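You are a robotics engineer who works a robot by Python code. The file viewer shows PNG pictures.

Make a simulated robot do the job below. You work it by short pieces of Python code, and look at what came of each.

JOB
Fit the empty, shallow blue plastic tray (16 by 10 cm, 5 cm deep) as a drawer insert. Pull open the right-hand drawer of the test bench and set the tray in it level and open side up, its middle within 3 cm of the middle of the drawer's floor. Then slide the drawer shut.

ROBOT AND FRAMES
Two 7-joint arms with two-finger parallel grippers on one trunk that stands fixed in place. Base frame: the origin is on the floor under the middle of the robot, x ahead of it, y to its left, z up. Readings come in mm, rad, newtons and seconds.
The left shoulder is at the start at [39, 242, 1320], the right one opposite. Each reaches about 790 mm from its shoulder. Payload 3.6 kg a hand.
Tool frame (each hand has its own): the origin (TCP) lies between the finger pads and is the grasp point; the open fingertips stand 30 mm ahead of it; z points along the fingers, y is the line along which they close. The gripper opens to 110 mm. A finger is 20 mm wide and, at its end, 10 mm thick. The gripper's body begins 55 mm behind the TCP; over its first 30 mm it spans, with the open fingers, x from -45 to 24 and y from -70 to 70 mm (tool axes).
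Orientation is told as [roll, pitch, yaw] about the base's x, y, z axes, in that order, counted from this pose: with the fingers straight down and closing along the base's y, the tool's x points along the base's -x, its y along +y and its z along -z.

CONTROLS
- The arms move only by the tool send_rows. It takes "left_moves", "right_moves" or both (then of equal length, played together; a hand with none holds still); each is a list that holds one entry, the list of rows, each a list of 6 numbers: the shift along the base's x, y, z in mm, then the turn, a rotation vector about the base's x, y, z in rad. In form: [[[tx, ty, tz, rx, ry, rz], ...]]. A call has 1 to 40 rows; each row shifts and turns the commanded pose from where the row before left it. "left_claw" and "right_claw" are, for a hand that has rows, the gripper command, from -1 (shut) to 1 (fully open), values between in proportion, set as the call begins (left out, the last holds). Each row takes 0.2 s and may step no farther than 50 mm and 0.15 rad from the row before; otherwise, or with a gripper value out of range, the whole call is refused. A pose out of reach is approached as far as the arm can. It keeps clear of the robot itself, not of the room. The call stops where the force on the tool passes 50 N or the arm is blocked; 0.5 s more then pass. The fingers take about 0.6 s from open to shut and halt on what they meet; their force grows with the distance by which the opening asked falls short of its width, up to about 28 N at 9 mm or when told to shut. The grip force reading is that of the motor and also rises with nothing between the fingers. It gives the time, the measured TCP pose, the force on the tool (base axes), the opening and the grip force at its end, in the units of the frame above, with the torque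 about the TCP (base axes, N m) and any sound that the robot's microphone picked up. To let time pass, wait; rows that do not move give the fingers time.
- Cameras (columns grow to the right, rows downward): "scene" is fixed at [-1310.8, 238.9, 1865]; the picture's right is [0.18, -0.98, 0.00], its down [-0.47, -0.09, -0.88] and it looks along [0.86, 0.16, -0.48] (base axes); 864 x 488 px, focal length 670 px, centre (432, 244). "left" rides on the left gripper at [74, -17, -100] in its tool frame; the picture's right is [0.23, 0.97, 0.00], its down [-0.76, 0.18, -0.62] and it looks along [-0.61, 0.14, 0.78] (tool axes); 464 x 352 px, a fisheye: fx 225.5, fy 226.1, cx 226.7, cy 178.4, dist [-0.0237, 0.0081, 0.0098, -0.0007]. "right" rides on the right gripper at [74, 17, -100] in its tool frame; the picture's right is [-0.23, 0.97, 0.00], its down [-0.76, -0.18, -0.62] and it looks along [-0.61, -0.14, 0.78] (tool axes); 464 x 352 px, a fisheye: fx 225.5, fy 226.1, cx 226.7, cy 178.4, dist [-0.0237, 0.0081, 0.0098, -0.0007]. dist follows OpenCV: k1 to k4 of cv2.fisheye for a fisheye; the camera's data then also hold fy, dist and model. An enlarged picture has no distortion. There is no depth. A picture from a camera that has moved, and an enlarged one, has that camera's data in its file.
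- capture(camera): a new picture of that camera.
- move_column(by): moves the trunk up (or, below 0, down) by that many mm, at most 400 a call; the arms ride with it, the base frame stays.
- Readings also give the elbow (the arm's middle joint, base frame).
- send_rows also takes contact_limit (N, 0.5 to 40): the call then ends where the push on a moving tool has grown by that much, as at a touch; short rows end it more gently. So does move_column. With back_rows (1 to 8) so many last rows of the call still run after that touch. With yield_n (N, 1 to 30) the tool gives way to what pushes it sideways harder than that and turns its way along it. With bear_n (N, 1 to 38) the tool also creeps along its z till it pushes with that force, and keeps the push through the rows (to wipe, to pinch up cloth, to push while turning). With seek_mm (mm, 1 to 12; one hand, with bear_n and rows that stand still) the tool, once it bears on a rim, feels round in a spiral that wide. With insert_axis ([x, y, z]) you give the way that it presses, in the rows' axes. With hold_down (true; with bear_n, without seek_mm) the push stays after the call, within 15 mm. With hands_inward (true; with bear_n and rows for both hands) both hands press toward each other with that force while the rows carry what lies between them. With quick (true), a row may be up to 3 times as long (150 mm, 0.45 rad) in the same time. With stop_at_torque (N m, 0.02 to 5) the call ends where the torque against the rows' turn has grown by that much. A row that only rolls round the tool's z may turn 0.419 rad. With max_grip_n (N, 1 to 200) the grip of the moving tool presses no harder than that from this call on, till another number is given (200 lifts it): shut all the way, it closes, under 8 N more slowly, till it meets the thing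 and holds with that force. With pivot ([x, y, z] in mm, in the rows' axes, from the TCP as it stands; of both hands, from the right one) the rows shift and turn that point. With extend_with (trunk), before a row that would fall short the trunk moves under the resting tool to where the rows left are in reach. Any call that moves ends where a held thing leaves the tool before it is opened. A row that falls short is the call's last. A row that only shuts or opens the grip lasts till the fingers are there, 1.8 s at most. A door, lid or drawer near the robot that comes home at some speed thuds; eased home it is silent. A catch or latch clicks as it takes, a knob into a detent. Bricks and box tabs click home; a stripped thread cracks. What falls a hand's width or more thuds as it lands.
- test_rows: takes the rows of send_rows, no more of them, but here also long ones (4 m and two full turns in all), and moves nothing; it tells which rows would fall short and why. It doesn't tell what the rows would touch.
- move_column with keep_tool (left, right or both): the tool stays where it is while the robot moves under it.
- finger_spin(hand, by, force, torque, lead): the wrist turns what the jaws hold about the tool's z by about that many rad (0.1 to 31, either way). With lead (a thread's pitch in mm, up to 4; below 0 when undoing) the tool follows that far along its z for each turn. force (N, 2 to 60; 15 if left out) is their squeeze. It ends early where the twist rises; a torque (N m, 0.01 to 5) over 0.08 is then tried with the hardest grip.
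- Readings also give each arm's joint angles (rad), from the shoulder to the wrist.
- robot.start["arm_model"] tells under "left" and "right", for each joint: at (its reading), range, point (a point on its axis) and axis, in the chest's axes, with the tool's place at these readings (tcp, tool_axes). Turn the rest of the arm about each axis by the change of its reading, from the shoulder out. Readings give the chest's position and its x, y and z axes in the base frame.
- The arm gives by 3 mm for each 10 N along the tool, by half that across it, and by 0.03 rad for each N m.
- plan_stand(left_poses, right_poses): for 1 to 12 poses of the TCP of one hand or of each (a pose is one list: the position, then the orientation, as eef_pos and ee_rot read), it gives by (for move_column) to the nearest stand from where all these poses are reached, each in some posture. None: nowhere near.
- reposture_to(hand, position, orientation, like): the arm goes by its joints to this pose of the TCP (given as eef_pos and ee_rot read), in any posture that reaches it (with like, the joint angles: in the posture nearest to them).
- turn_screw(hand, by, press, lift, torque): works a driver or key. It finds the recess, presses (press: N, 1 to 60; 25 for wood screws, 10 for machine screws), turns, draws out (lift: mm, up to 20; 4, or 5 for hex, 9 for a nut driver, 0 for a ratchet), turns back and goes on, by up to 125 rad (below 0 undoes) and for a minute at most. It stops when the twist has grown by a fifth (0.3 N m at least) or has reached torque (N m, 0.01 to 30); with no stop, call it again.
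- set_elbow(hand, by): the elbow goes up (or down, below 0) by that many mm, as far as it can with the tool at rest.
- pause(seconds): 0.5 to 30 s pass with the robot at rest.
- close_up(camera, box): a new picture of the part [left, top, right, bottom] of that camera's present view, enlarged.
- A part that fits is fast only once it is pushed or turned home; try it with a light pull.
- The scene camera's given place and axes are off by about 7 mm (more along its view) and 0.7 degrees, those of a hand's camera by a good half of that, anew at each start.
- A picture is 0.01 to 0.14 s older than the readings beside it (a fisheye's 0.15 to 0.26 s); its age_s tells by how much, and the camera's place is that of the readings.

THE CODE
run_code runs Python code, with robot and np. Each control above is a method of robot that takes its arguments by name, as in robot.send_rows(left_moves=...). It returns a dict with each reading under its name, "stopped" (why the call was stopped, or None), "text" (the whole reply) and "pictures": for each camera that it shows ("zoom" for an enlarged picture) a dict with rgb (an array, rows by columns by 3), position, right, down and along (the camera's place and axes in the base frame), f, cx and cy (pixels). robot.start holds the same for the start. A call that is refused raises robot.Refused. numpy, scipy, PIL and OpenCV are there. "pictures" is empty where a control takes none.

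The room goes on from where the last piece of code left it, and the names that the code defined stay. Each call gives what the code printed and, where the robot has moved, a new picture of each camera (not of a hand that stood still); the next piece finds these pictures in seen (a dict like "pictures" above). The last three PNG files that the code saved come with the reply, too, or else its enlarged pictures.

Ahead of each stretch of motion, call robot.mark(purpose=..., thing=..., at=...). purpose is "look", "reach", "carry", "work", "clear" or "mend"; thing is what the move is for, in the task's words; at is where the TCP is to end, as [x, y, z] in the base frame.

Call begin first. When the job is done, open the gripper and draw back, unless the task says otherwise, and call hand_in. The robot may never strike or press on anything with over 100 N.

Request:
begin()

```text
The code runs in /workdir/runs/start0.
time: 0.0
left_eef_pos: [335.2, 460.4, 1193.6]
left_ee_rot: [-0.001, 0.0, 0.001]
left_wrist_force: [-0.6, -0.5, -0.2]
left_moment: [0.02, -0.03, 0.02]
left_opening: 110.1
left_grip_force: 0.1
left_joint angles: [0.22, 1.772, -0.098, 2.004, 2.382, -1.885, 1.007]
left_elbow: [59.3, 548.9, 1382.4]
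right_eef_pos: [405.6, 70.3, 1202.1]
right_ee_rot: [0.0, 0.001, -0.002]
right_wrist_force: [0.8, -0.4, 0.6]
right_moment: [-0.02, 0.02, 0.01]
right_opening: 110.0
right_grip_force: 0.1
right_joint angles: [1.981, -0.016, -1.763, 1.461, -1.714, 1.71, -2.251]
right_elbow: [335.5, -209.7, 1422.0]
trunk travel left (down, up): [-434.0, 329.0]
chest position: [20.1, -0.4, 1321.6]
chest axes: [[0.9985, 0.0, -0.0546], [0.0, 1.0, -0.0003], [0.0546, 0.0003, 0.9985]]
at 0 s; pictures: scene, right, left
```

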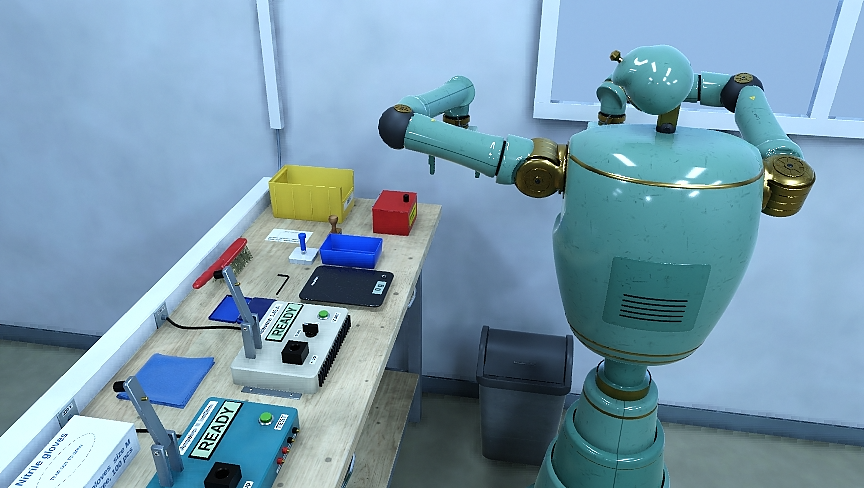

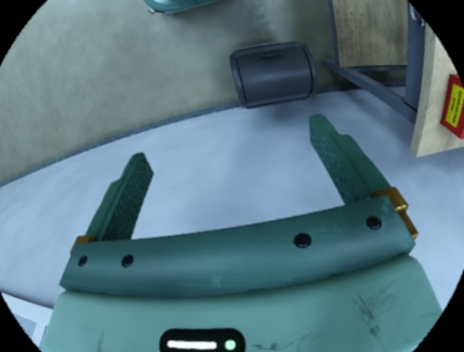

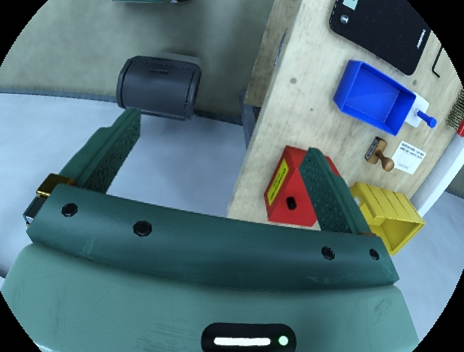

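```python
from PIL import Image
import cv2
print(robot.start.keys())
print(robot.start['arm_model'])
for k,v in robot.start['pictures'].items():
    print(k,{a:b for a,b in v.items() if a!='rgb'})
z=robot.close_up(camera='scene',box=[300,180,480,330])
Image.fromarray(z['pictures']['zoom']['rgb']).save('a.png')
print({a:b for a,b in z['pictures']['zoom'].items() if a!='rgb'}, z['pictures']['zoom']['rgb'].shape)
z2=robot.close_up(camera='scene',box=[300,280,500,488])
Image.fromarray(z2['pictures']['zoom']['rgb']).save('b.png')
z3=robot.close_up(camera='left',box=[220,0,464,200])
Image.fromarray(z3['pictures']['zoom']['rgb']).save('c.png')
print({a:b for a,b in z3['pictures']['zoom'].items() if a!='rgb'}, z3['pictures']['zoom']['rgb'].shape)
```

```text
dict_keys(['stopped', 'text', 'time', 'left_eef_pos', 'left_ee_rot', 'left_wrist_force', 'left_moment', 'left_opening', 'left_grip_force', 'left_joint angles', 'left_elbow', 'right_eef_pos', 'right_ee_rot', 'right_wrist_force', 'right_moment', 'right_opening', 'right_grip_force', 'right_joint angles', 'right_elbow', 'trunk travel left (down, up)', 'chest position', 'chest axes', 'pictures', 'arm_model'])
{'left': {'at': [0.22061, 1.77168, -0.09739, 2.00346, 2.38325, -1.88496, 1.00653], 'range': [[-1.15192, 2.96706], [-0.40143, 2.56563], [-2.56563, 2.56563], [0.03491, 2.51327], [-2.86234, 2.86234], [-2.86234, 2.86234], [-3.00197, 3.00197]], 'point': [[19.5, 173.3, 0.3], [19.5, 241.4, 0.3], [15.4, 333.1, 18.5], [34.8, 547.7, 64.8], [130.4, 537.6, 74.4], [310.4, 460.6, 80.6], [313.4, 460.6, 25.7]], 'axis': [[0.0, -1.0, -0.0003], [0.9757, 0.0, 0.2192], [0.0437, -0.9799, -0.1949], [0.1189, 0.1988, -0.9728], [-0.9189, 0.3932, -0.032], [-0.7584, -0.4629, 0.4589], [-0.0551, -0.0004, 0.9985]], 'slides': [False, False, False, False,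 False, False, False], 'tcp': [320.8, 460.7, -109.1], 'tool_axes': [[-0.9985, 0.0006, -0.055], [0.0006, 1.0, 0.0005], [0.0551, 0.0004, -0.9985]]}, 'right': {'at': [1.98112, -0.01536, -1.76366, 1.46049, -1.71339, 1.71112, -2.25113], 'range': [[-1.15192, 2.96706], [-0.40143, 2.56563], [-2.56563, 2.56563], [0.03491, 2.51327], [-2.86234, 2.86234], [-2.86234, 2.86234], [-3.00197, 3.00197]], 'point': [[19.5, -174.0, 0.2], [19.5, -242.0, 0.2], [105.3, -240.6, 37.5], [307.3, -208.7, 119.4], [348.8, -121.3, 119.0], [380.7, 70.0, 92.3], [383.7, 70.0, 37.4]], 'axis': [[0.0, -1.0, -0.0003], [0.3993, 0.0002, -0.9168], [0.9167, 0.0152, 0.3992], [-0.3946, 0.1914, 0.8987], [0.1633, 0.9771, -0.1364], [-0.6449, 0.5448, -0.536], [0.0546, 0.0002, -0.9985]], 'slides': [False, False, False, False, False, False, False], 'tcp': [391.1, 70.1, -97.4], 'tool_axes': [[-0.9985, 0.0, -0.0546], [0.0, 1.0, 0.0002], [0.0546, 0.0002, -0.9985]]}}
scene {'position': array([-1310.8,   238.9,  1865. ]), 'right': array([ 0.1805, -0.9836,  0.    ]), 'down': array([-0.4717, -0.0865, -0.8775]), 'along': array([ 0.8631,  0.1584, -0.4795]), 'f': 670.4, 'cx': 432.0, 'cy': 244.0, 'age_s': 0.124}
right {'position': array([ 330.4,   88.2, 1302. ]), 'right': array([ 0.2277,  0.9738, -0.0011]), 'down': array([ 0.7623, -0.1776,  0.6224]), 'along': array([ 0.606 , -0.1425, -0.7827]), 'f': 225.5, 'cx': 226.7, 'cy': 178.4, 'fy': 226.1, 'dist': array([-0.0237,  0.0081,  0.0098, -0.0007]), 'model': 'fisheye', 'age_s': 0.222}
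left {'position': array([ 262.4,  442.3, 1293.8]), 'right': array([-0.2255,  0.9742, -0.0017]), 'down': array([0.7625, 0.1776, 0.6222]), 'along': array([ 0.6065,  0.1391, -0.7828]), 'f': 225.5, 'cx': 226.7, 'cy': 178.4, 'fy': 226.1, 'dist': array([-0.0237,  0.0081,  0.0098, -0.0007]), 'model': 'fisheye', 'age_s': 0.162}
{'position': array([-1310.8,   238.9,  1865. ]), 'right': array([ 0.1805, -0.9836,  0.    ]), 'down': array([-0.4717, -0.0865, -0.8775]), 'along': array([ 0.8631,  0.1584, -0.4795]), 'f': 2181.0, 'cx': 568.6, 'cy': 208.2, 'age_s': 0.124} (488, 864, 3)
{'position': array([ 262.4,  442.3, 1293.8]), 'right': array([-0.2255,  0.9742, -0.0017]), 'down': array([0.7625, 0.1776, 0.6222]), 'along': array([ 0.6065,  0.1391, -0.7828]), 'f': 201.2, 'cx': 32.3, 'cy': 431.3, 'age_s': 0.162} (464, 464, 3)
at 0 s; pictures: a.png, b.png, c.png
```

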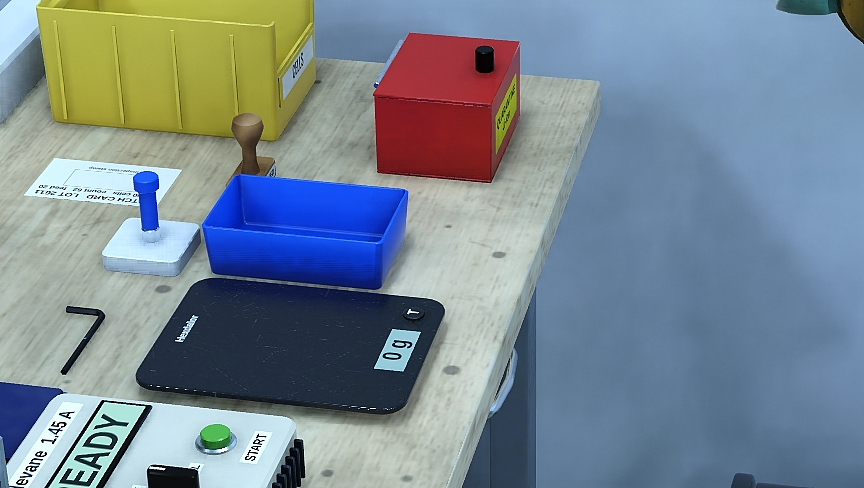

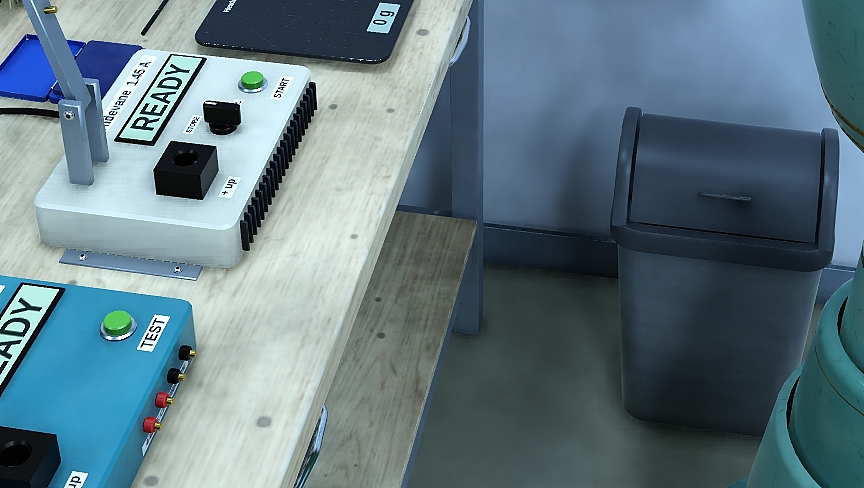

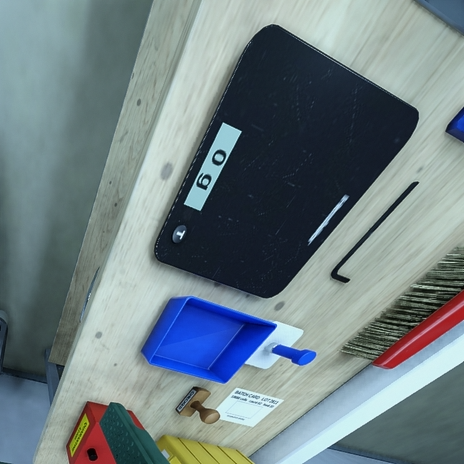

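```python
def ray(p,u,v):
    if p.get('model')=='fisheye':
        K=np.array([[p['f'],0,p['cx']],[0,p['fy'],p['cy']],[0,0,1.]])
        xd=(u-p['cx'])/p['f']; yd=(v-p['cy'])/p['fy']
        thd=np.hypot(xd,yd); th=thd; k=p['dist']
        for i in range(30):
            th=thd/(1+k[0]*th**2+k[1]*th**4+k[2]*th**6+k[3]*th**8)
        s=np.sin(th)/max(thd,1e-9)
        c=np.array([xd*s,yd*s,np.cos(th)])
    else:
        c=np.array([(u-p['cx'])/p['f'],(v-p['cy'])/p.get('fy',p['f']),1.])
    d=c[0]*np.array(p['right'])+c[1]*np.array(p['down'])+c[2]*np.array(p['along'])
    return np.array(p['position'],float),d/np.linalg.norm(d)
def proj(p,X):
    d=np.array(X,float)-p['position']
    c=np.array([d@p['right'],d@p['down'],d@p['along']])
    if p.get('model')=='fisheye':
        r=np.hypot(c[0],c[1]); th=np.arctan2(r,c[2]); k=p['dist']
        thd=th*(1+k[0]*th**2+k[1]*th**4+k[2]*th**6+k[3]*th**8)
        return np.array([p['cx']+p['f']*thd*c[0]/r,p['cy']+p['fy']*thd*c[1]/r])
    return np.array([p['cx']+p['f']*c[0]/c[2],p['cy']+p.get('fy',p['f'])*c[1]/c[2]])
def tri(*rays):
    A=np.zeros((3,3));b=np.zeros(3)
    for o,d in rays:
        M=np.eye(3)-np.outer(d,d);A+=M;b+=M@o
    X=np.linalg.solve(A,b)
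    return X,[round(float(np.linalg.norm(np.cross(X-o,d))),1) for o,d in rays]
def onz(r,z):
    o,d=r;return o+d*(z-o[2])/d[2]
def zoom(cam,box,name,scale=1):
    z=robot.close_up(camera=cam,box=box)['pictures']['zoom']
    im=Image.fromarray(z['rgb'])
    if scale!=1: im=im.resize((im.width*scale,im.height*scale),Image.LANCZOS)
    im.save(name);return z
np.set_printoptions(precision=3,suppress=True)
S=robot.start['pictures']
zs1=zoom('scene',[380,265,460,325],'a.png')
zr1=zoom('right',[350,0,464,114],'b.png',2)
zl1=zoom('left',[240,0,340,100],'c.png',2)
for z in (zs1,zr1,zl1): print(z['rgb'].shape,z['f'],z['cx'],z['cy'])
```

```text
(488, 864, 3) 5452.5 529.6 -170.8
(464, 464, 3) 255.8 -84.8 548.4
(464, 464, 3) 580.3 -1.0 674.5
at 0 s; pictures: a.png, b.png, c.png
```

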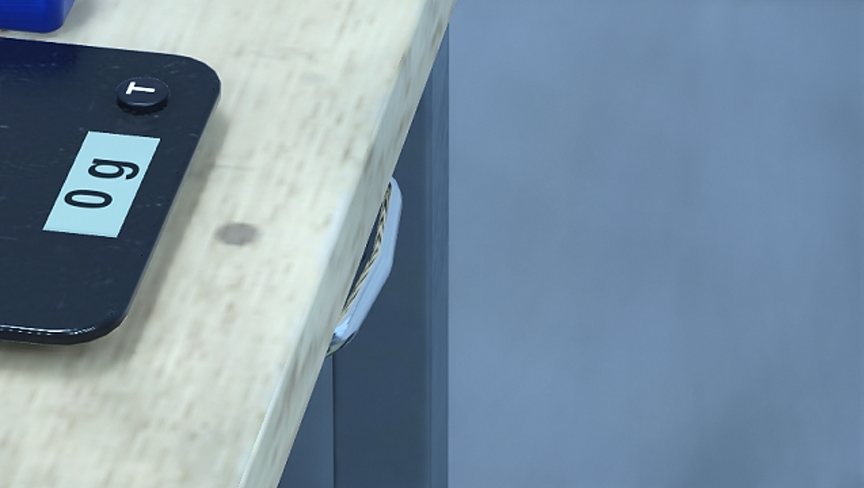

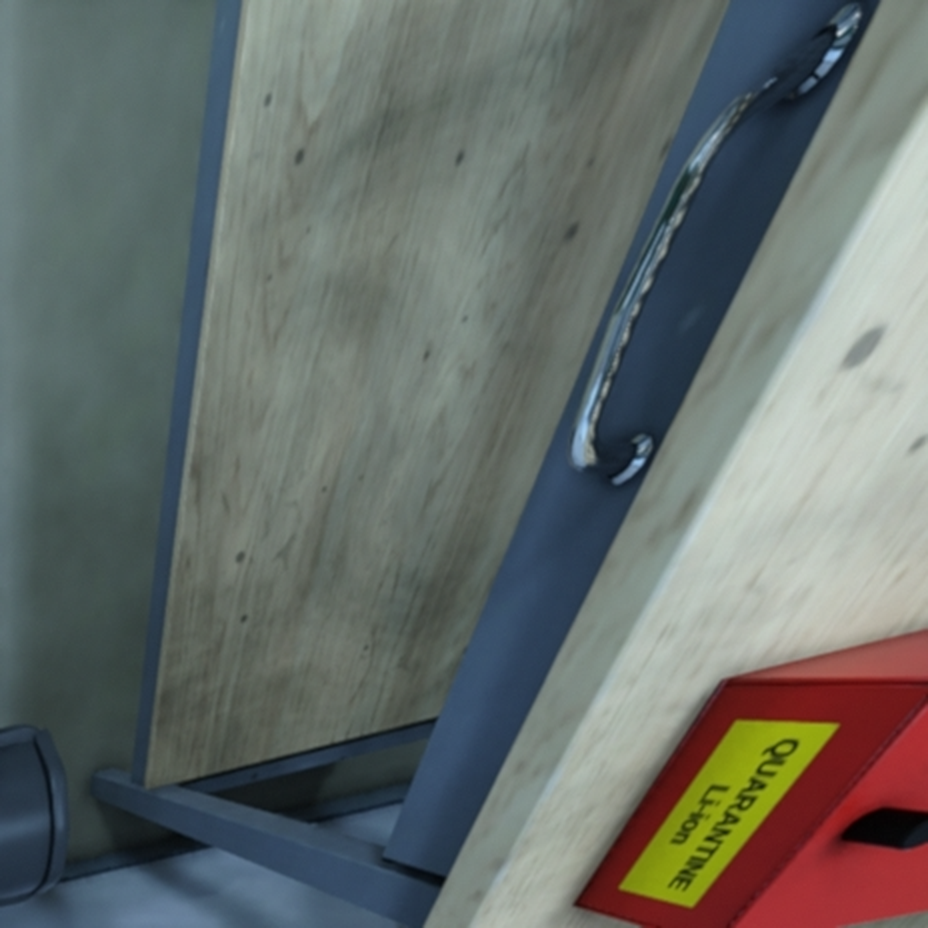

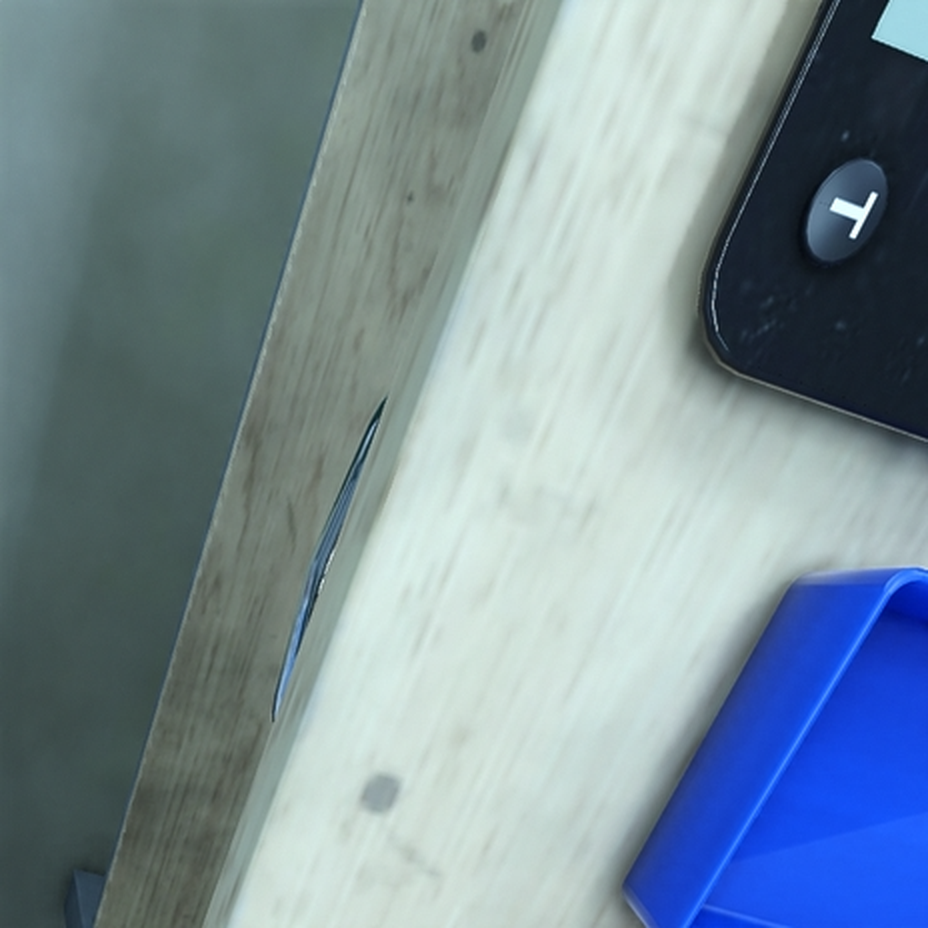

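```python
zs0=z0=robot.close_up(camera='scene',box=[300,180,480,330])['pictures']['zoom']
print('T',tri(ray(zs1,141,90),ray(zl1,425,106)))
print('knot',tri(ray(zs0,499,255),ray(zl1,190.5,396.5),ray(zr1,431,173.5)))
print('knot LR',tri(ray(zl1,190.5,396.5),ray(zr1,431,173.5)))
print('knot SL',tri(ray(zs0,499,255),ray(zl1,190.5,396.5)))
print('red',tri(ray(zs0,491,182),ray(zr1,361,340)))
zs2=zoom('scene',[305,222,395,278],'a.png')
zl2=zoom('left',[325,45,435,150],'b.png',2)
zr2=zoom('right',[380,60,464,170],'c.png',2)
```

```text
T (array([180.005, 634.578, 921.454]), [9.5, 9.5])
knot (array([321.292, 589.476, 898.595]), [13.1, 9.7, 5.3])
knot LR (array([320.288, 576.919, 904.35 ]), [2.2, 2.2])
knot SL (array([323.463, 590.8  , 900.216]), [11.2, 11.2])
red (array([454.378, 633.189, 897.347]), [8.1, 8.1])
at 0 s; pictures: a.png, b.png, c.png
```

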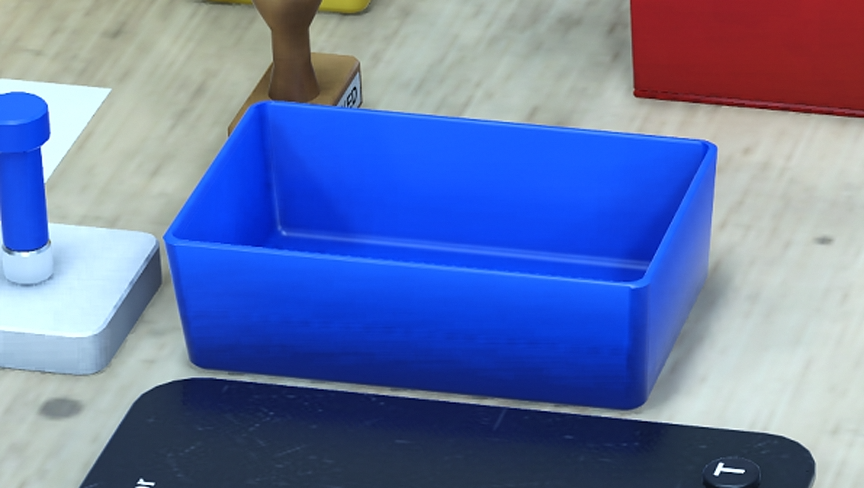

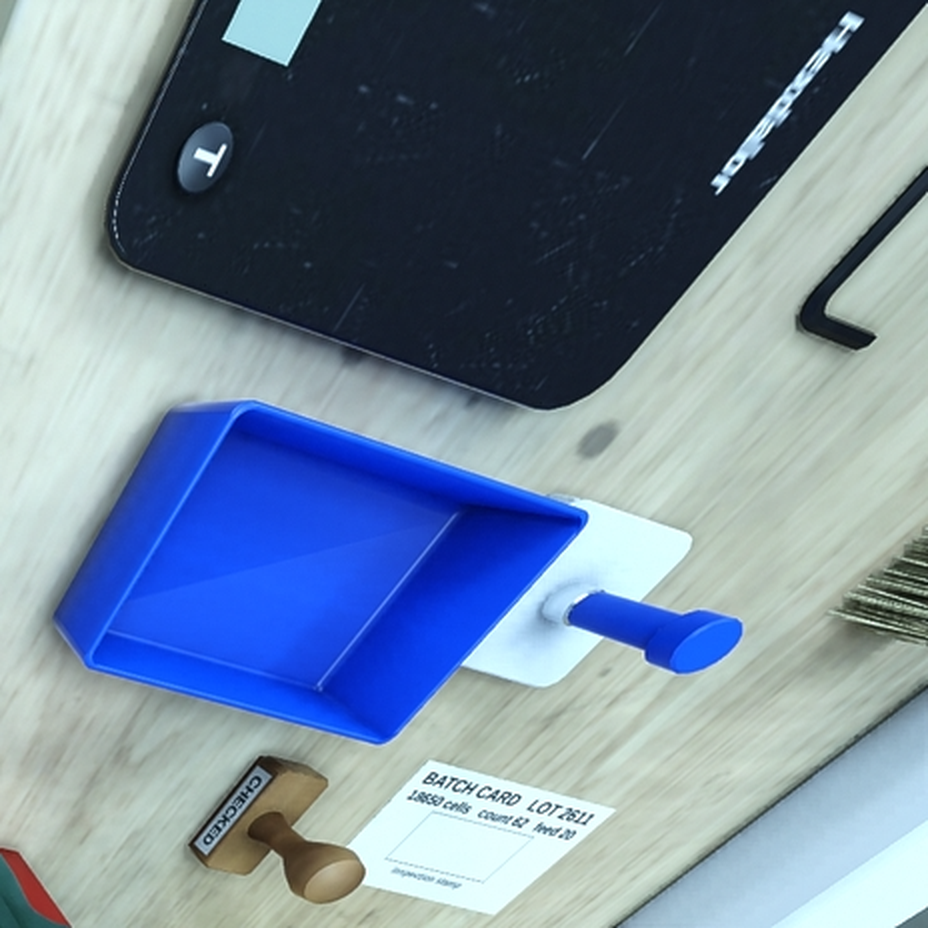

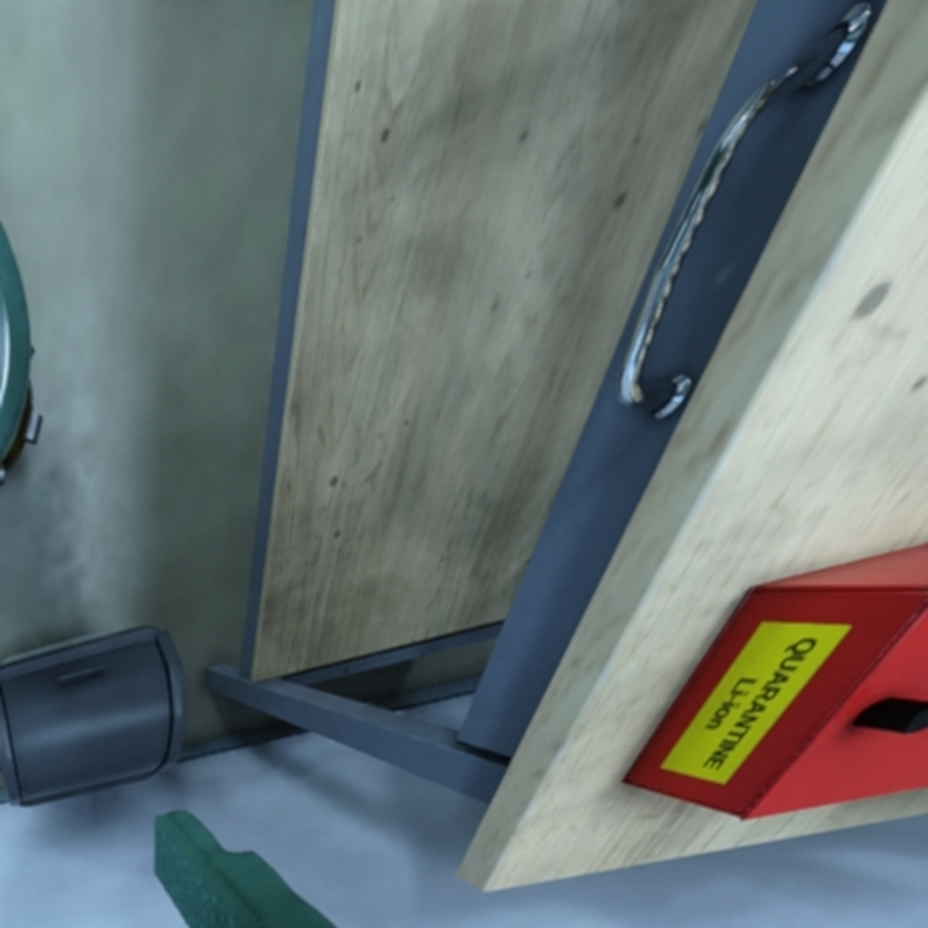

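```python
zl3=zoom('left',[215,130,325,240],'a.png',2)
zs3=zoom('scene',[360,180,450,240],'b.png')
zl4=zoom('left',[220,0,340,130],'c.png',2)
```

```text
at 0 s; pictures: a.png, b.png, c.png
```

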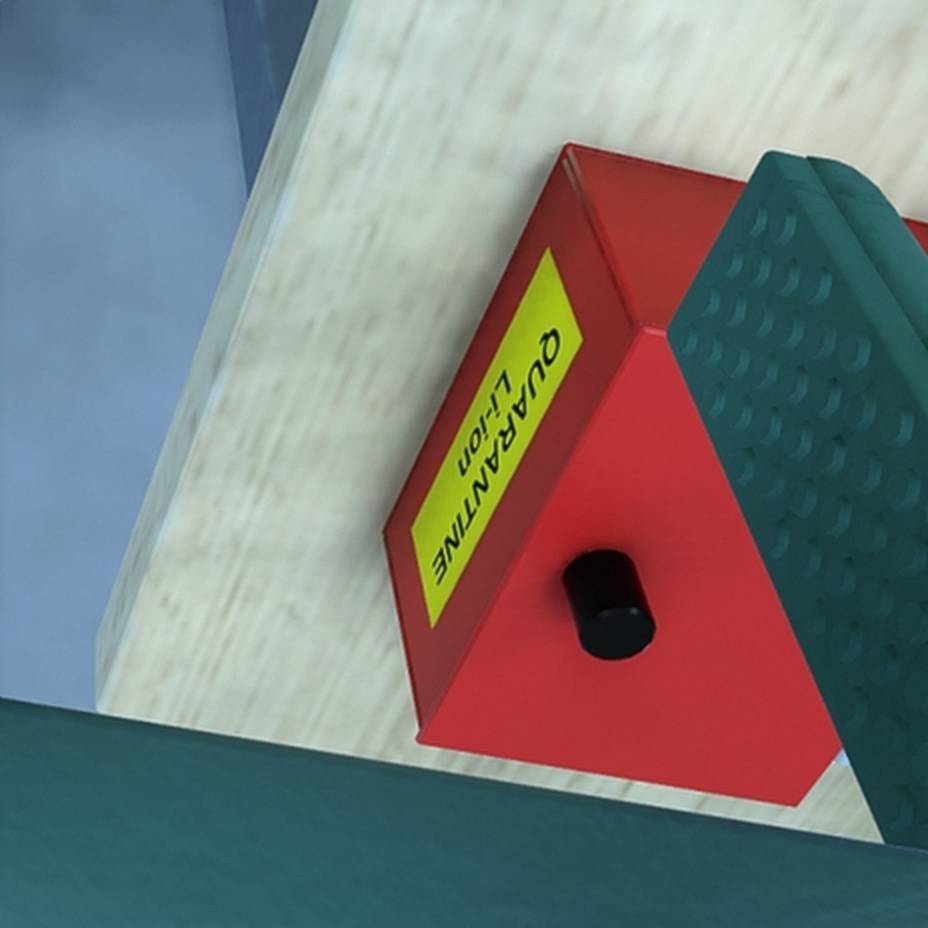

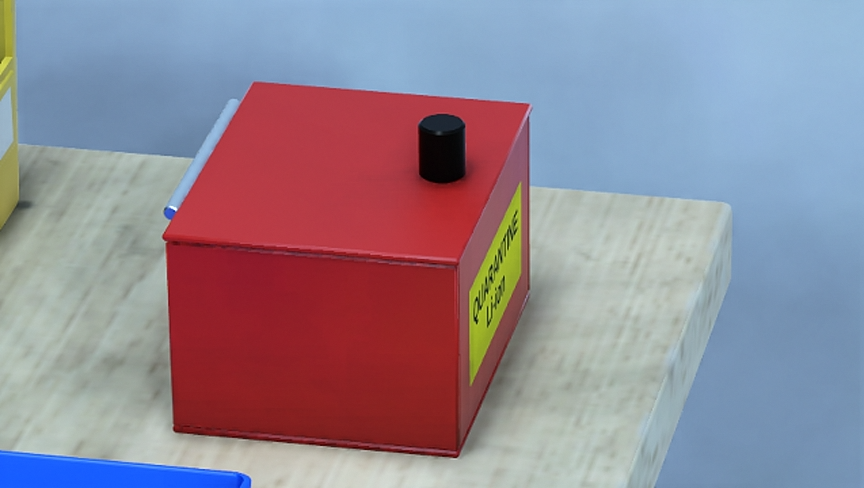

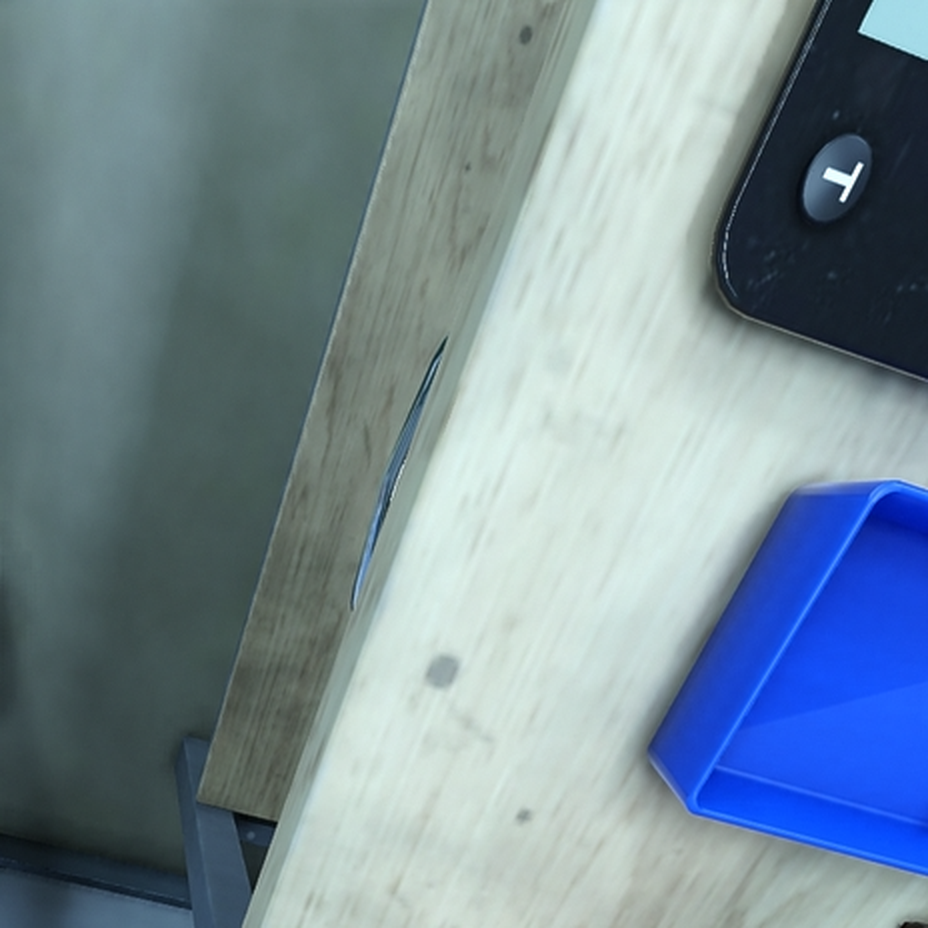

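```python
from scipy.optimize import least_squares
from scipy.spatial.transform import Rotation as Rot
def H(p,u,v): return (p,u/2-0.25,v/2-0.25)
obs={
 'tnf':[('s',(zs2,641,286)),('l',H(zl2,243,402))],
 'tnb':[('s',(zs2,164,238)),('l',H(zl2,587,515))],
 'tfb':[('s',(zs2,256,101)),('l',H(zl2,385,744))],
 'tff':[('s',(zs2,716,143)),('l',H(zl2,86,666))],
 'k2':[('s',(zs2,60,408)),('l',H(zl2,597,440))],
 'k1':[('s',(zs0,499,255)),('l',H(zl4,442,671)),('r',H(zr2,873,300))],
 'k3':[('s',(zs2,823,240)),('l',H(zl4,523,816)),('r',H(zr2,919,383))],
 'T':[('s',(zs1,141,90)),('l',H(zl1,852,213))],
 'st':[('s',(zs2,18,105)),('l',H(zl2,707,645))],
 'rbnf':[('s',(zs3,459,457)),('l',H(zl3,567,144)),('r',H(zr2,750,588))],
 'rbff':[('s',(zs3,529,297)),('l',H(zl3,384,534)),('r',H(zr2,626,781))],
 'rtff':[('s',(zs3,532,103)),('l',H(zl3,418,742)),('r',H(zr2,744,818))],
 'rtfb':[('s',(zs3,254,82)),('l',H(zl3,796,806))],
 'y1':[('s',(zs3,471,385)),('l',H(zl3,549,248)),('r',H(zr2,762,622))],
 'y2':[('s',(zs3,470,291)),('l',H(zl3,582,340)),('r',H(zr2,851,625))],
 'y3':[('s',(zs3,521,181)),('l',H(zl3,431,628)),('r',H(zr2,727,785))],
 'y4':[('s',(zs3,521,273)),('l',H(zl3,412,531)),('r',H(zr2,661,767))],
 'bc':[('s',(zs3,730,203)),('r',H(zr2,484,891))],
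 'shelf':[('s',(z2['pictures']['zoom'],476,220)),('l',H(zl4,197,801)),('r',H(zr2,252,681))],
}
def corr(cam,p,P):
    # P: dict cam-> (rotvec in cam axes, shift in cam axes)
    A=np.array([p['right'],p['down'],p['along']]).T
    rv,t=P[cam]
    A2=A@Rot.from_rotvec(rv).as_matrix()
    q=dict(p);q['right'],q['down'],q['along']=A2.T;q['position']=np.array(p['position'])+A@t
    return q
def bundle(obs,extra=None):
    names=list(obs)
    X0=np.array([tri(*[ray(*o) for c,o in obs[n]])[0] for n in names])
    def unpack(x):
        P={c:(x[6*i:6*i+3],x[6*i+3:6*i+6]) for i,c in enumerate('slr')}
        return P,dict(zip(names,x[18:].reshape(-1,3)))
    def f(x):
        P,X=unpack(x);r=[]
        for c,(a,b) in zip('slr',[(0.008,5),(0.0045,2.5),(0.0045,2.5)]):
            r+=list(P[c][0]/a)+list(P[c][1]/b)
        for n in names:
            for c,(p,u,v) in obs[n]:
                o,d=ray(corr(c,p,P),u,v)
                r+=list(np.cross(X[n]-o,d)/1.0)
        if extra: r+=extra(X)
        return np.array(r)
    s=least_squares(f,np.r_[np.zeros(18),X0.ravel()],x_scale='jac')
    P,X=unpack(s.x);print('cost',s.cost)
    return P,X
def ex(X):
    zs=[X[n][2] for n in ('k1','k2','k3','rbnf','rbff','bc')]
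    m=np.mean(zs)
    return [(z-m)/1. for z in zs]+[(X[n][2]-m-50)/1.5 for n in ('tnf','tnb','tfb','tff')]
P,X=bundle(obs,ex)
print(P)
for n in X: print(n,X[n])
```

```text
cost 17.61764501128626
{'s': (array([-0.003,  0.013, -0.004]), array([-1.954, -4.495,  0.022])), 'l': (array([ 0.003,  0.005, -0.005]), array([ 0.7  ,  0.129, -1.113])), 'r': (array([-0.002,  0.004,  0.006]), array([-1.031, -0.784,  1.85 ]))}
tnf [236.016 662.116 955.608]
tnb [236.471 817.776 955.456]
tfb [333.481 818.288 955.03 ]
tff [333.195 661.928 955.661]
k2 [209.222 847.753 905.781]
k1 [320.054 577.425 905.778]
k3 [361.734 632.335 905.601]
T [178.514 621.131 927.099]
st [263.998 874.227 983.83 ]
rbnf [449.831 611.251 906.154]
rbff [586.193 611.158 906.923]
rtff [586.246 608.778 989.351]
rtfb [589.507 720.517 987.721]
y1 [468.674 609.826 926.272]
y2 [468.703 609.81  965.664]
y3 [568.087 609.829 965.881]
y4 [567.943 610.021 925.725]
bc [686.829 546.018 905.748]
shelf [594.509 605.41  253.092]
at 0 s; pictures: none, as the robot has not moved
```

```python
cr=corr('r',zr1,P);cs=corr('s',zs1,P);cl=corr('l',zl1,P);cr2=corr('r',zr2,P)
for h in (800,810,820,830):
    print('h',h)
    print(' R',[tuple(onz(ray(*H(cr,u,v)),h)[:2].round()) for u,v in [(826,55),(780,85),(738,110),(692,172),(655,255),(620,330),(592,410),(583,455),(628,460)]])
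    print(' S',[tuple(onz(ray(cs,u,v),h)[:2].round()) for u,v in [(335,340),(355,308),(382,262),(391,208)]])
    print(' L outer',[tuple(onz(ray(*H(cl,u,v)),h)[:2].round()) for u,v in [(385,398),(345,480),(310,572),(290,650),(273,715)]])
# drawer front far bottom corner
for y in (555,565,575,585):
    o,d=ray(*H(cr,385,858));print(y,o+d*(y-o[1])/d[1])
    o,d=ray(*H(cr,727,0));print(y,o+d*(y-o[1])/d[1])
o,d=ray(*H(cr2,459,875));print('top underside',o+d*(546-o[1])/d[1])
zs4=zoom('scene',[370,250,450,400],'a.png')
zs5=zoom('scene',[310,420,400,488],'b.png')
zr3=zoom('right',[380,0,464,70],'c.png',2)
```

```text
h 800
 R [(np.float64(210.0), np.float64(608.0)), (np.float64(213.0), np.float64(593.0)), (np.float64(216.0), np.float64(578.0)), (np.float64(231.0), np.float64(569.0)), (np.float64(255.0), np.float64(568.0)), (np.float64(279.0), np.float64(566.0)), (np.float64(308.0), np.float64(570.0)), (np.float64(328.0), np.float64(576.0)), (np.float64(337.0), np.float64(605.0))]
 S [(np.float64(230.0), np.float64(567.0)), (np.float64(251.0), np.float64(564.0)), (np.float64(281.0), np.float64(560.0)), (np.float64(316.0), np.float64(564.0))]
 L outer [(np.float64(223.0), np.float64(564.0)), (np.float64(247.0), np.float64(560.0)), (np.float64(274.0), np.float64(559.0)), (np.float64(298.0), np.float64(561.0)), (np.float64(319.0), np.float64(563.0))]
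h 810
 R [(np.float64(212.0), np.float64(598.0)), (np.float64(216.0), np.float64(583.0)), (np.float64(219.0), np.float64(569.0)), (np.float64(233.0), np.float64(559.0)), (np.float64(256.0), np.float64(559.0)), (np.float64(280.0), np.float64(557.0)), (np.float64(309.0), np.float64(560.0)), (np.float64(328.0), np.float64(567.0)), (np.float64(337.0), np.float64(595.0))]
 S [(np.float64(216.0), np.float64(564.0)), (np.float64(236.0), np.float64(561.0)), (np.float64(266.0), np.float64(557.0)), (np.float64(301.0), np.float64(561.0))]
 L outer [(np.float64(224.0), np.float64(562.0)), (np.float64(247.0), np.float64(558.0)), (np.float64(274.0), np.float64(556.0)), (np.float64(297.0), np.float64(559.0)), (np.float64(318.0), np.float64(561.0))]
h 820
 R [(np.float64(214.0), np.float64(588.0)), (np.float64(218.0), np.float64(573.0)), (np.float64(221.0), np.float64(559.0)), (np.float64(235.0), np.float64(550.0)), (np.float64(258.0), np.float64(549.0)), (np.float64(281.0), np.float64(547.0)), (np.float64(309.0), np.float64(551.0)), (np.float64(328.0), np.float64(557.0)), (np.float64(337.0), np.float64(585.0))]
 S [(np.float64(201.0), np.float64(561.0)), (np.float64(222.0), np.float64(558.0)), (np.float64(251.0), np.float64(554.0)), (np.float64(286.0), np.float64(558.0))]
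 L outer [(np.float64(225.0), np.float64(559.0)), (np.float64(247.0), np.float64(555.0)), (np.float64(273.0), np.float64(554.0)), (np.float64(296.0), np.float64(556.0)), (np.float64(317.0), np.float64(558.0))]
h 830
 R [(np.float64(217.0), np.float64(577.0)), (np.float64(220.0), np.float64(563.0)), (np.float64(223.0), np.float64(549.0)), (np.float64(237.0), np.float64(540.0)), (np.float64(259.0), np.float64(539.0)), (np.float64(282.0), np.float64(538.0)), (np.float64(310.0), np.float64(541.0)), (np.float64(328.0), np.float64(547.0)), (np.float64(336.0), np.float64(574.0))]
 S [(np.float64(187.0), np.float64(558.0)), (np.float64(207.0), np.float64(555.0)), (np.float64(237.0), np.float64(551.0)), (np.float64(271.0), np.float64(555.0))]
 L outer [(np.float64(226.0), np.float64(557.0)), (np.float64(248.0), np.float64(553.0)), (np.float64(273.0), np.float64(552.0)), (np.float64(296.0), np.float64(554.0)), (np.float64(316.0), np.float64(556.0))]
555 [564.896 555.    801.506]
555 [182.575 555.    796.272]
565 [569.902 565.    790.851]
565 [179.41  565.    785.506]
575 [574.907 575.    780.197]
575 [176.244 575.    774.739]
585 [579.912 585.    769.542]
585 [173.079 585.    763.973]
top underside [685.495 546.    874.075]
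at 0 s; pictures: a.png, b.png, c.png
```

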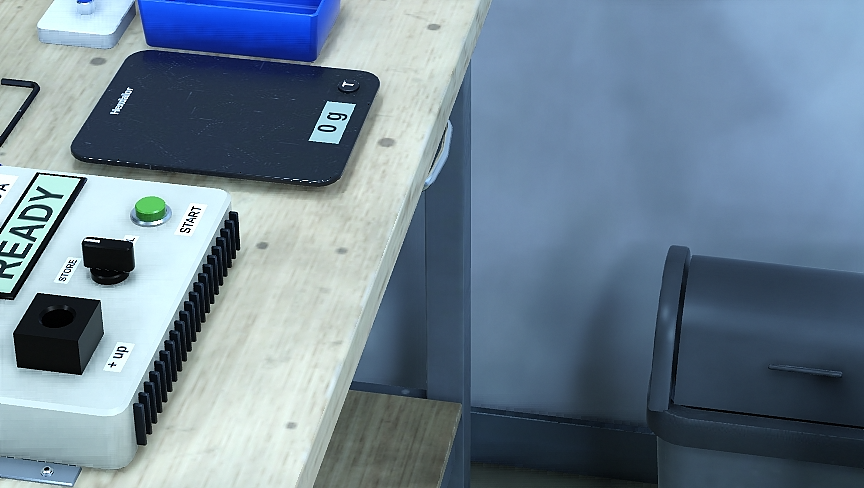

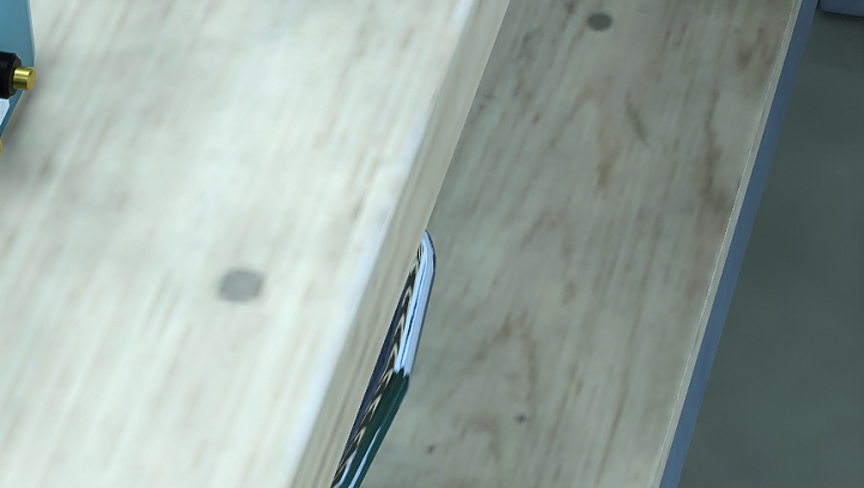

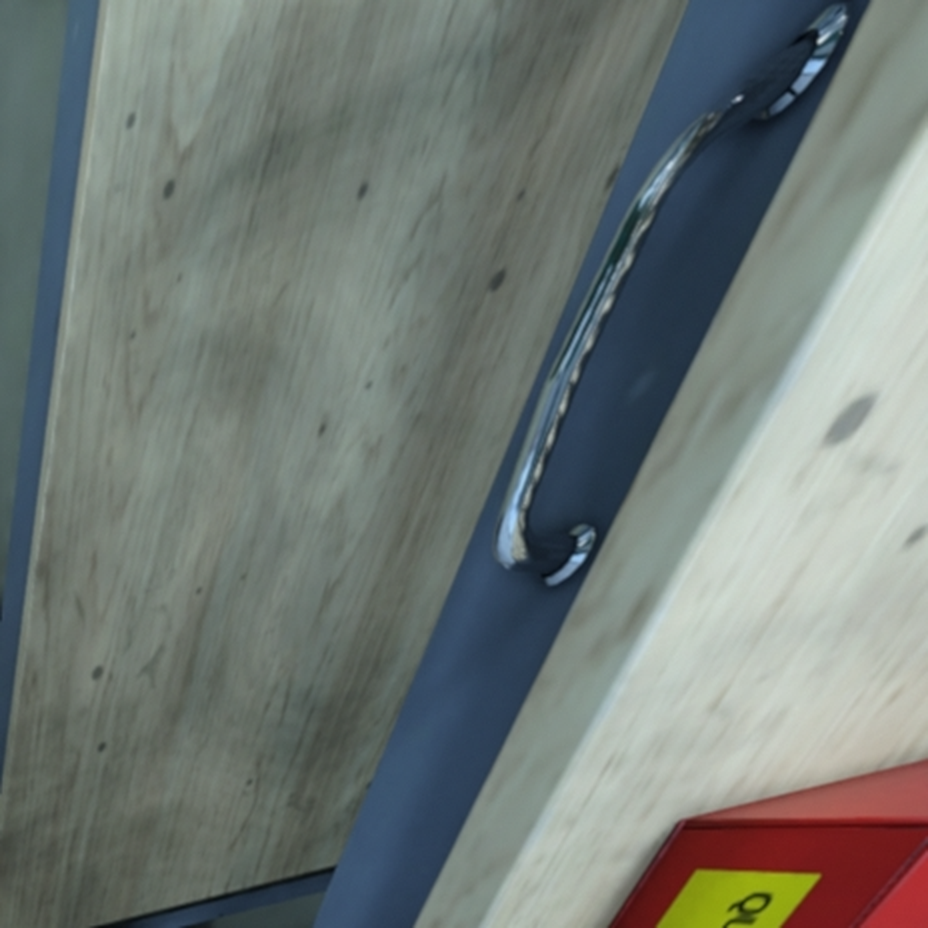

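```python
from scipy.interpolate import CubicSpline, PchipInterpolator
from scipy.spatial.transform import Slerp
R0=np.diag([-1.,1,-1])
def Rr(rpy): return Rot.from_euler('xyz',rpy)
def make_rows(p0,r0,wps,step=28,rstep=0.09,n=None):
    # wps: list of (pos, rpy); smooth path through them with eased timing
    ps=np.array([p0]+[w[0] for w in wps],float); rs=Rot.from_euler('xyz',[r0]+[w[1] for w in wps])
    seg=[max(np.linalg.norm(ps[i+1]-ps[i])/step,(rs[i+1]*rs[i].inv()).magnitude()/rstep,1e-3) for i in range(len(wps))]
    t=np.r_[0,np.cumsum(seg)]
    if n is None: n=int(np.ceil(t[-1]))+2
    w=np.ones(n)
    if n>=5: w[0]=w[-1]=0.35;w[1]=w[-2]=0.75
    elif n>=3: w[0]=w[-1]=0.6
    s=np.r_[0,np.cumsum(w)]/w.sum()*t[-1]; s=np.clip(s,0,t[-1])
    pp=PchipInterpolator(t,ps)(s); rr=Slerp(t,rs)(s)
    rows=[[float(a) for a in np.r_[pp[i+1]-pp[i],(rr[i+1]*rr[i].inv()).as_rotvec()]] for i in range(n)]
    return rows,pp,rr
st=robot.start
ro=np.radians(76)
pre=np.array([274,561,806])-np.array([0,np.sin(ro),-np.cos(ro)])*75
rows,pp,rr=make_rows(st['left_eef_pos'],st['left_ee_rot'],[([290,445,930],[np.radians(58),0,0]),(pre,[ro,0,0])])
print(len(rows));print(pp)
t=robot.test_rows(left_moves=[rows+[[0,70,-17,0,0,0]]+[[0,-40,0,0,0,0]]*10])
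print(t['text'])
print(robot.plan_stand(left_poses=[[274,556,807,ro,0,0],[274,356,807,ro,0,0],[274,180,807,ro,0,0],[285,661,945,0,0,0],[274,400,800,0,0,0]])['text'])
```

```text
18
[[ 335.2    460.4   1193.6  ]
 [ 333.834  459.076 1186.349]
 [ 330.915  456.499 1170.678]
 [ 327.039  453.581 1149.512]
 [ 323.18   451.204 1128.051]
 [ 319.338  449.312 1106.312]
 [ 315.511  447.85  1084.31 ]
 [ 311.699  446.763 1062.062]
 [ 307.901  445.995 1039.584]
 [ 304.116  445.49  1016.892]
 [ 300.344  445.194  994.003]
 [ 296.583  445.05   970.933]
 [ 292.833  445.004  947.697]
 [ 289.094  445.224  924.299]
 [ 285.379  450.301  900.46 ]
 [ 281.69   460.414  876.156]
 [ 278.021  473.357  851.509]
 [ 275.278  483.593  832.871]
 [ 274.     488.228  824.144]]
every row is in reach
by: None
at 0 s; pictures: scene
```

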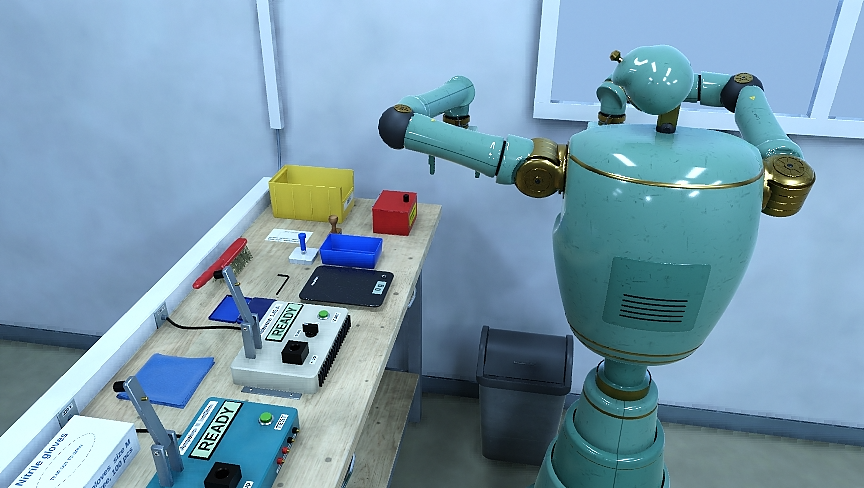

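```python
for p in [[274,556,807,ro,0,0],[274,356,807,ro,0,0],[274,180,807,ro,0,0],[285,661,945,0,0,0],[274,400,800,0,0,0],[236,740,945,0,0,1.57],[236,740,945,0,0,-1.57],[334,740,945,0,0,1.57],[274,450,800,0,0,1.57],[274,450,800,0,0,-1.57]]:
    print(p,robot.plan_stand(left_poses=[p])['text'])
print(t.keys())
```

```text
[274, 556, 807, np.float64(1.3264502315156905), 0, 0] by: -100.0
[274, 356, 807, np.float64(1.3264502315156905), 0, 0] by: -100.0
[274, 180, 807, np.float64(1.3264502315156905), 0, 0] by: None
[285, 661, 945, 0, 0, 0] by: -100.0
[274, 400, 800, 0, 0, 0] by: 0.0
[236, 740, 945, 0, 0, 1.57] by: -200.0
[236, 740, 945, 0, 0, -1.57] by: -200.0
[334, 740, 945, 0, 0, 1.57] by: -200.0
[274, 450, 800, 0, 0, 1.57] by: 0.0
[274, 450, 800, 0, 0, -1.57] by: 0.0
dict_keys(['stopped', 'text', 'every row is in reach', 'pictures'])
at 0 s; pictures: scene
```

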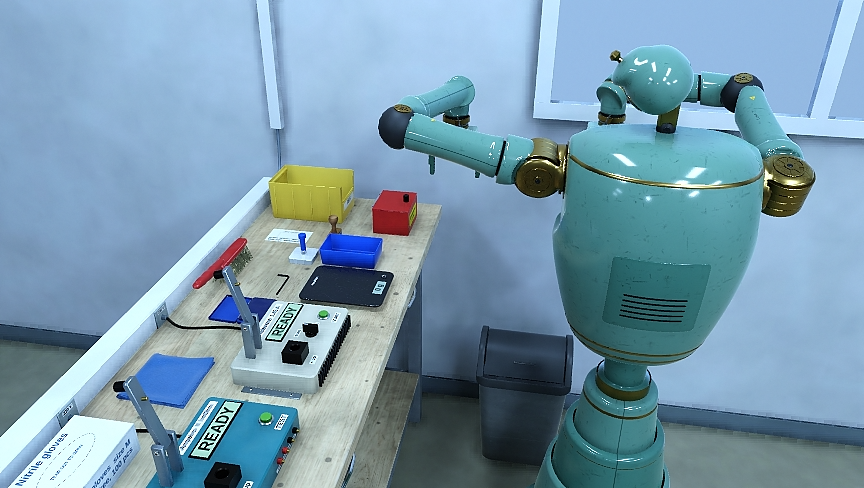

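```python
cS=corr('s',S['scene'],P)
for u,v in [(553,240),(560,300),(575,335),(603,358),(598,375),(583,395),(562,425),(540,480)]:
    o,d=ray(cS,u,v);print((u,v),o+d*(0-o[0])/d[0])
def testp(poses,st):
    p=np.array(st['left_eef_pos']);r=Rr(st['left_ee_rot']);rows=[]
    for q,e in poses:
        rows.append([float(a) for a in np.r_[np.array(q)-p,(Rr(e)*r.inv()).as_rotvec()]]);p=np.array(q);r=Rr(e)
    return robot.test_rows(left_moves=[rows])['text']
base=[([290,445,930],[1.0,0,0]),(pre,[ro,0,0]),([274,556,807],[ro,0,0]),([274,220,807],[ro,0,0]),([274,170,820],[ro,0,0]),([274,200,950],[0.9,0,0])]
for g,e,pl,e2 in [([285,661,940],[0,0,0],[274,400,800],[0,0,0]),([285,661,940],[0.25,0,0],[274,440,800],[0.25,0,0]),([236,740,940],[0,0,-1.57],[274,440,800],[0,0,0]),([236,740,940],[0,0,1.57],[274,440,800],[0,0,1.57]),([285,740,940],[0,0,1.57],[274,440,800],[0,0,0]),([285,740,940],[0,0,-1.57],[274,440,800],[0,0,0]),([334,740,940],[0,0,1.57],[274,440,800],[0,0,0])]:
    up=np.array([0,0,90])
    print(g,e,testp(base+[(g+up,e),(g,e),(g+up,e),([pl[0],pl[1],1000],e2),(pl,e2)],st))
```

```text
(553, 240) [   0.     194.774 1175.548]
(560, 300) [   0.     164.396 1023.086]
(575, 335) [  0.    120.508 930.679]
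(603, 358) [  0.     49.09  873.436]
(598, 375) [  0.     54.054 821.316]
(583, 395) [  0.     81.619 754.298]
(562, 425) [  0.    121.691 648.542]
(540, 480) [  0.    159.25  443.178]
[285, 661, 940] [0, 0, 0] every row is in reach
[285, 661, 940] [0.25, 0, 0] every row is in reach
[236, 740, 940] [0, 0, -1.57] every row is in reach
[236, 740, 940] [0, 0, 1.57] every row is in reach
[285, 740, 940] [0, 0, 1.57] every row is in reach
[285, 740, 940] [0, 0, -1.57] every row is in reach
[334, 740, 940] [0, 0, 1.57] left hand would fall short: row 8 (row 8: the arm is stretched; short by 15.0 mm and 0.0 rad; another posture of the arm reaches the last pose; with extend_with the robot looks for a place from which the rows are in reach)
at 0 s; pictures: scene
```

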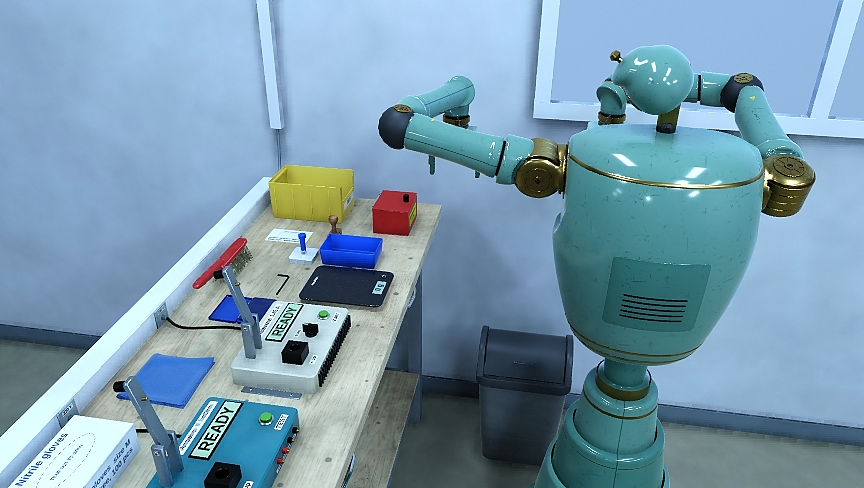

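```python
robot.mark(purpose='reach',thing='handle of the right-hand drawer',at=[274,556,807])
st=robot.send_rows(left_moves=[rows],left_claw=-0.1)
print(st['text'])
```

```text
time: 5.8
left_eef_pos: [273.2, 489.5, 824.8]
left_ee_rot: [1.33, -0.001, -0.003]
left_wrist_force: [-0.3, 0.1, 0.0]
left_moment: [0.03, 0.0, 0.01]
left_opening: 49.5
left_grip_force: 0.2
left_joint angles: [0.766, 0.717, -1.97, 1.319, 1.306, -2.384, 2.238]
left_elbow: [195.8, 424.9, 1120.7]
right_eef_pos: [405.4, 70.4, 1202.2]
right_ee_rot: [0.0, 0.001, -0.002]
right_wrist_force: [-1.5, -0.3, 0.6]
right_moment: [0.0, 0.0, 0.02]
right_opening: 110.0
right_grip_force: 0.1
right_joint angles: [1.984, -0.016, -1.766, 1.461, -1.709, 1.709, -2.251]
right_elbow: [332.7, -206.4, 1423.1]
left joints allow a turn about the tool's z of: [5.236, -2.269]
trunk travel left (down, up): [-434.0, 329.0]
chest position: [20.1, -0.4, 1321.5]
chest axes: [[0.9985, 0.0, -0.0546], [0.0, 1.0, -0.0002], [0.0546, 0.0002, 0.9985]]
at 6 s; pictures: scene, left
```

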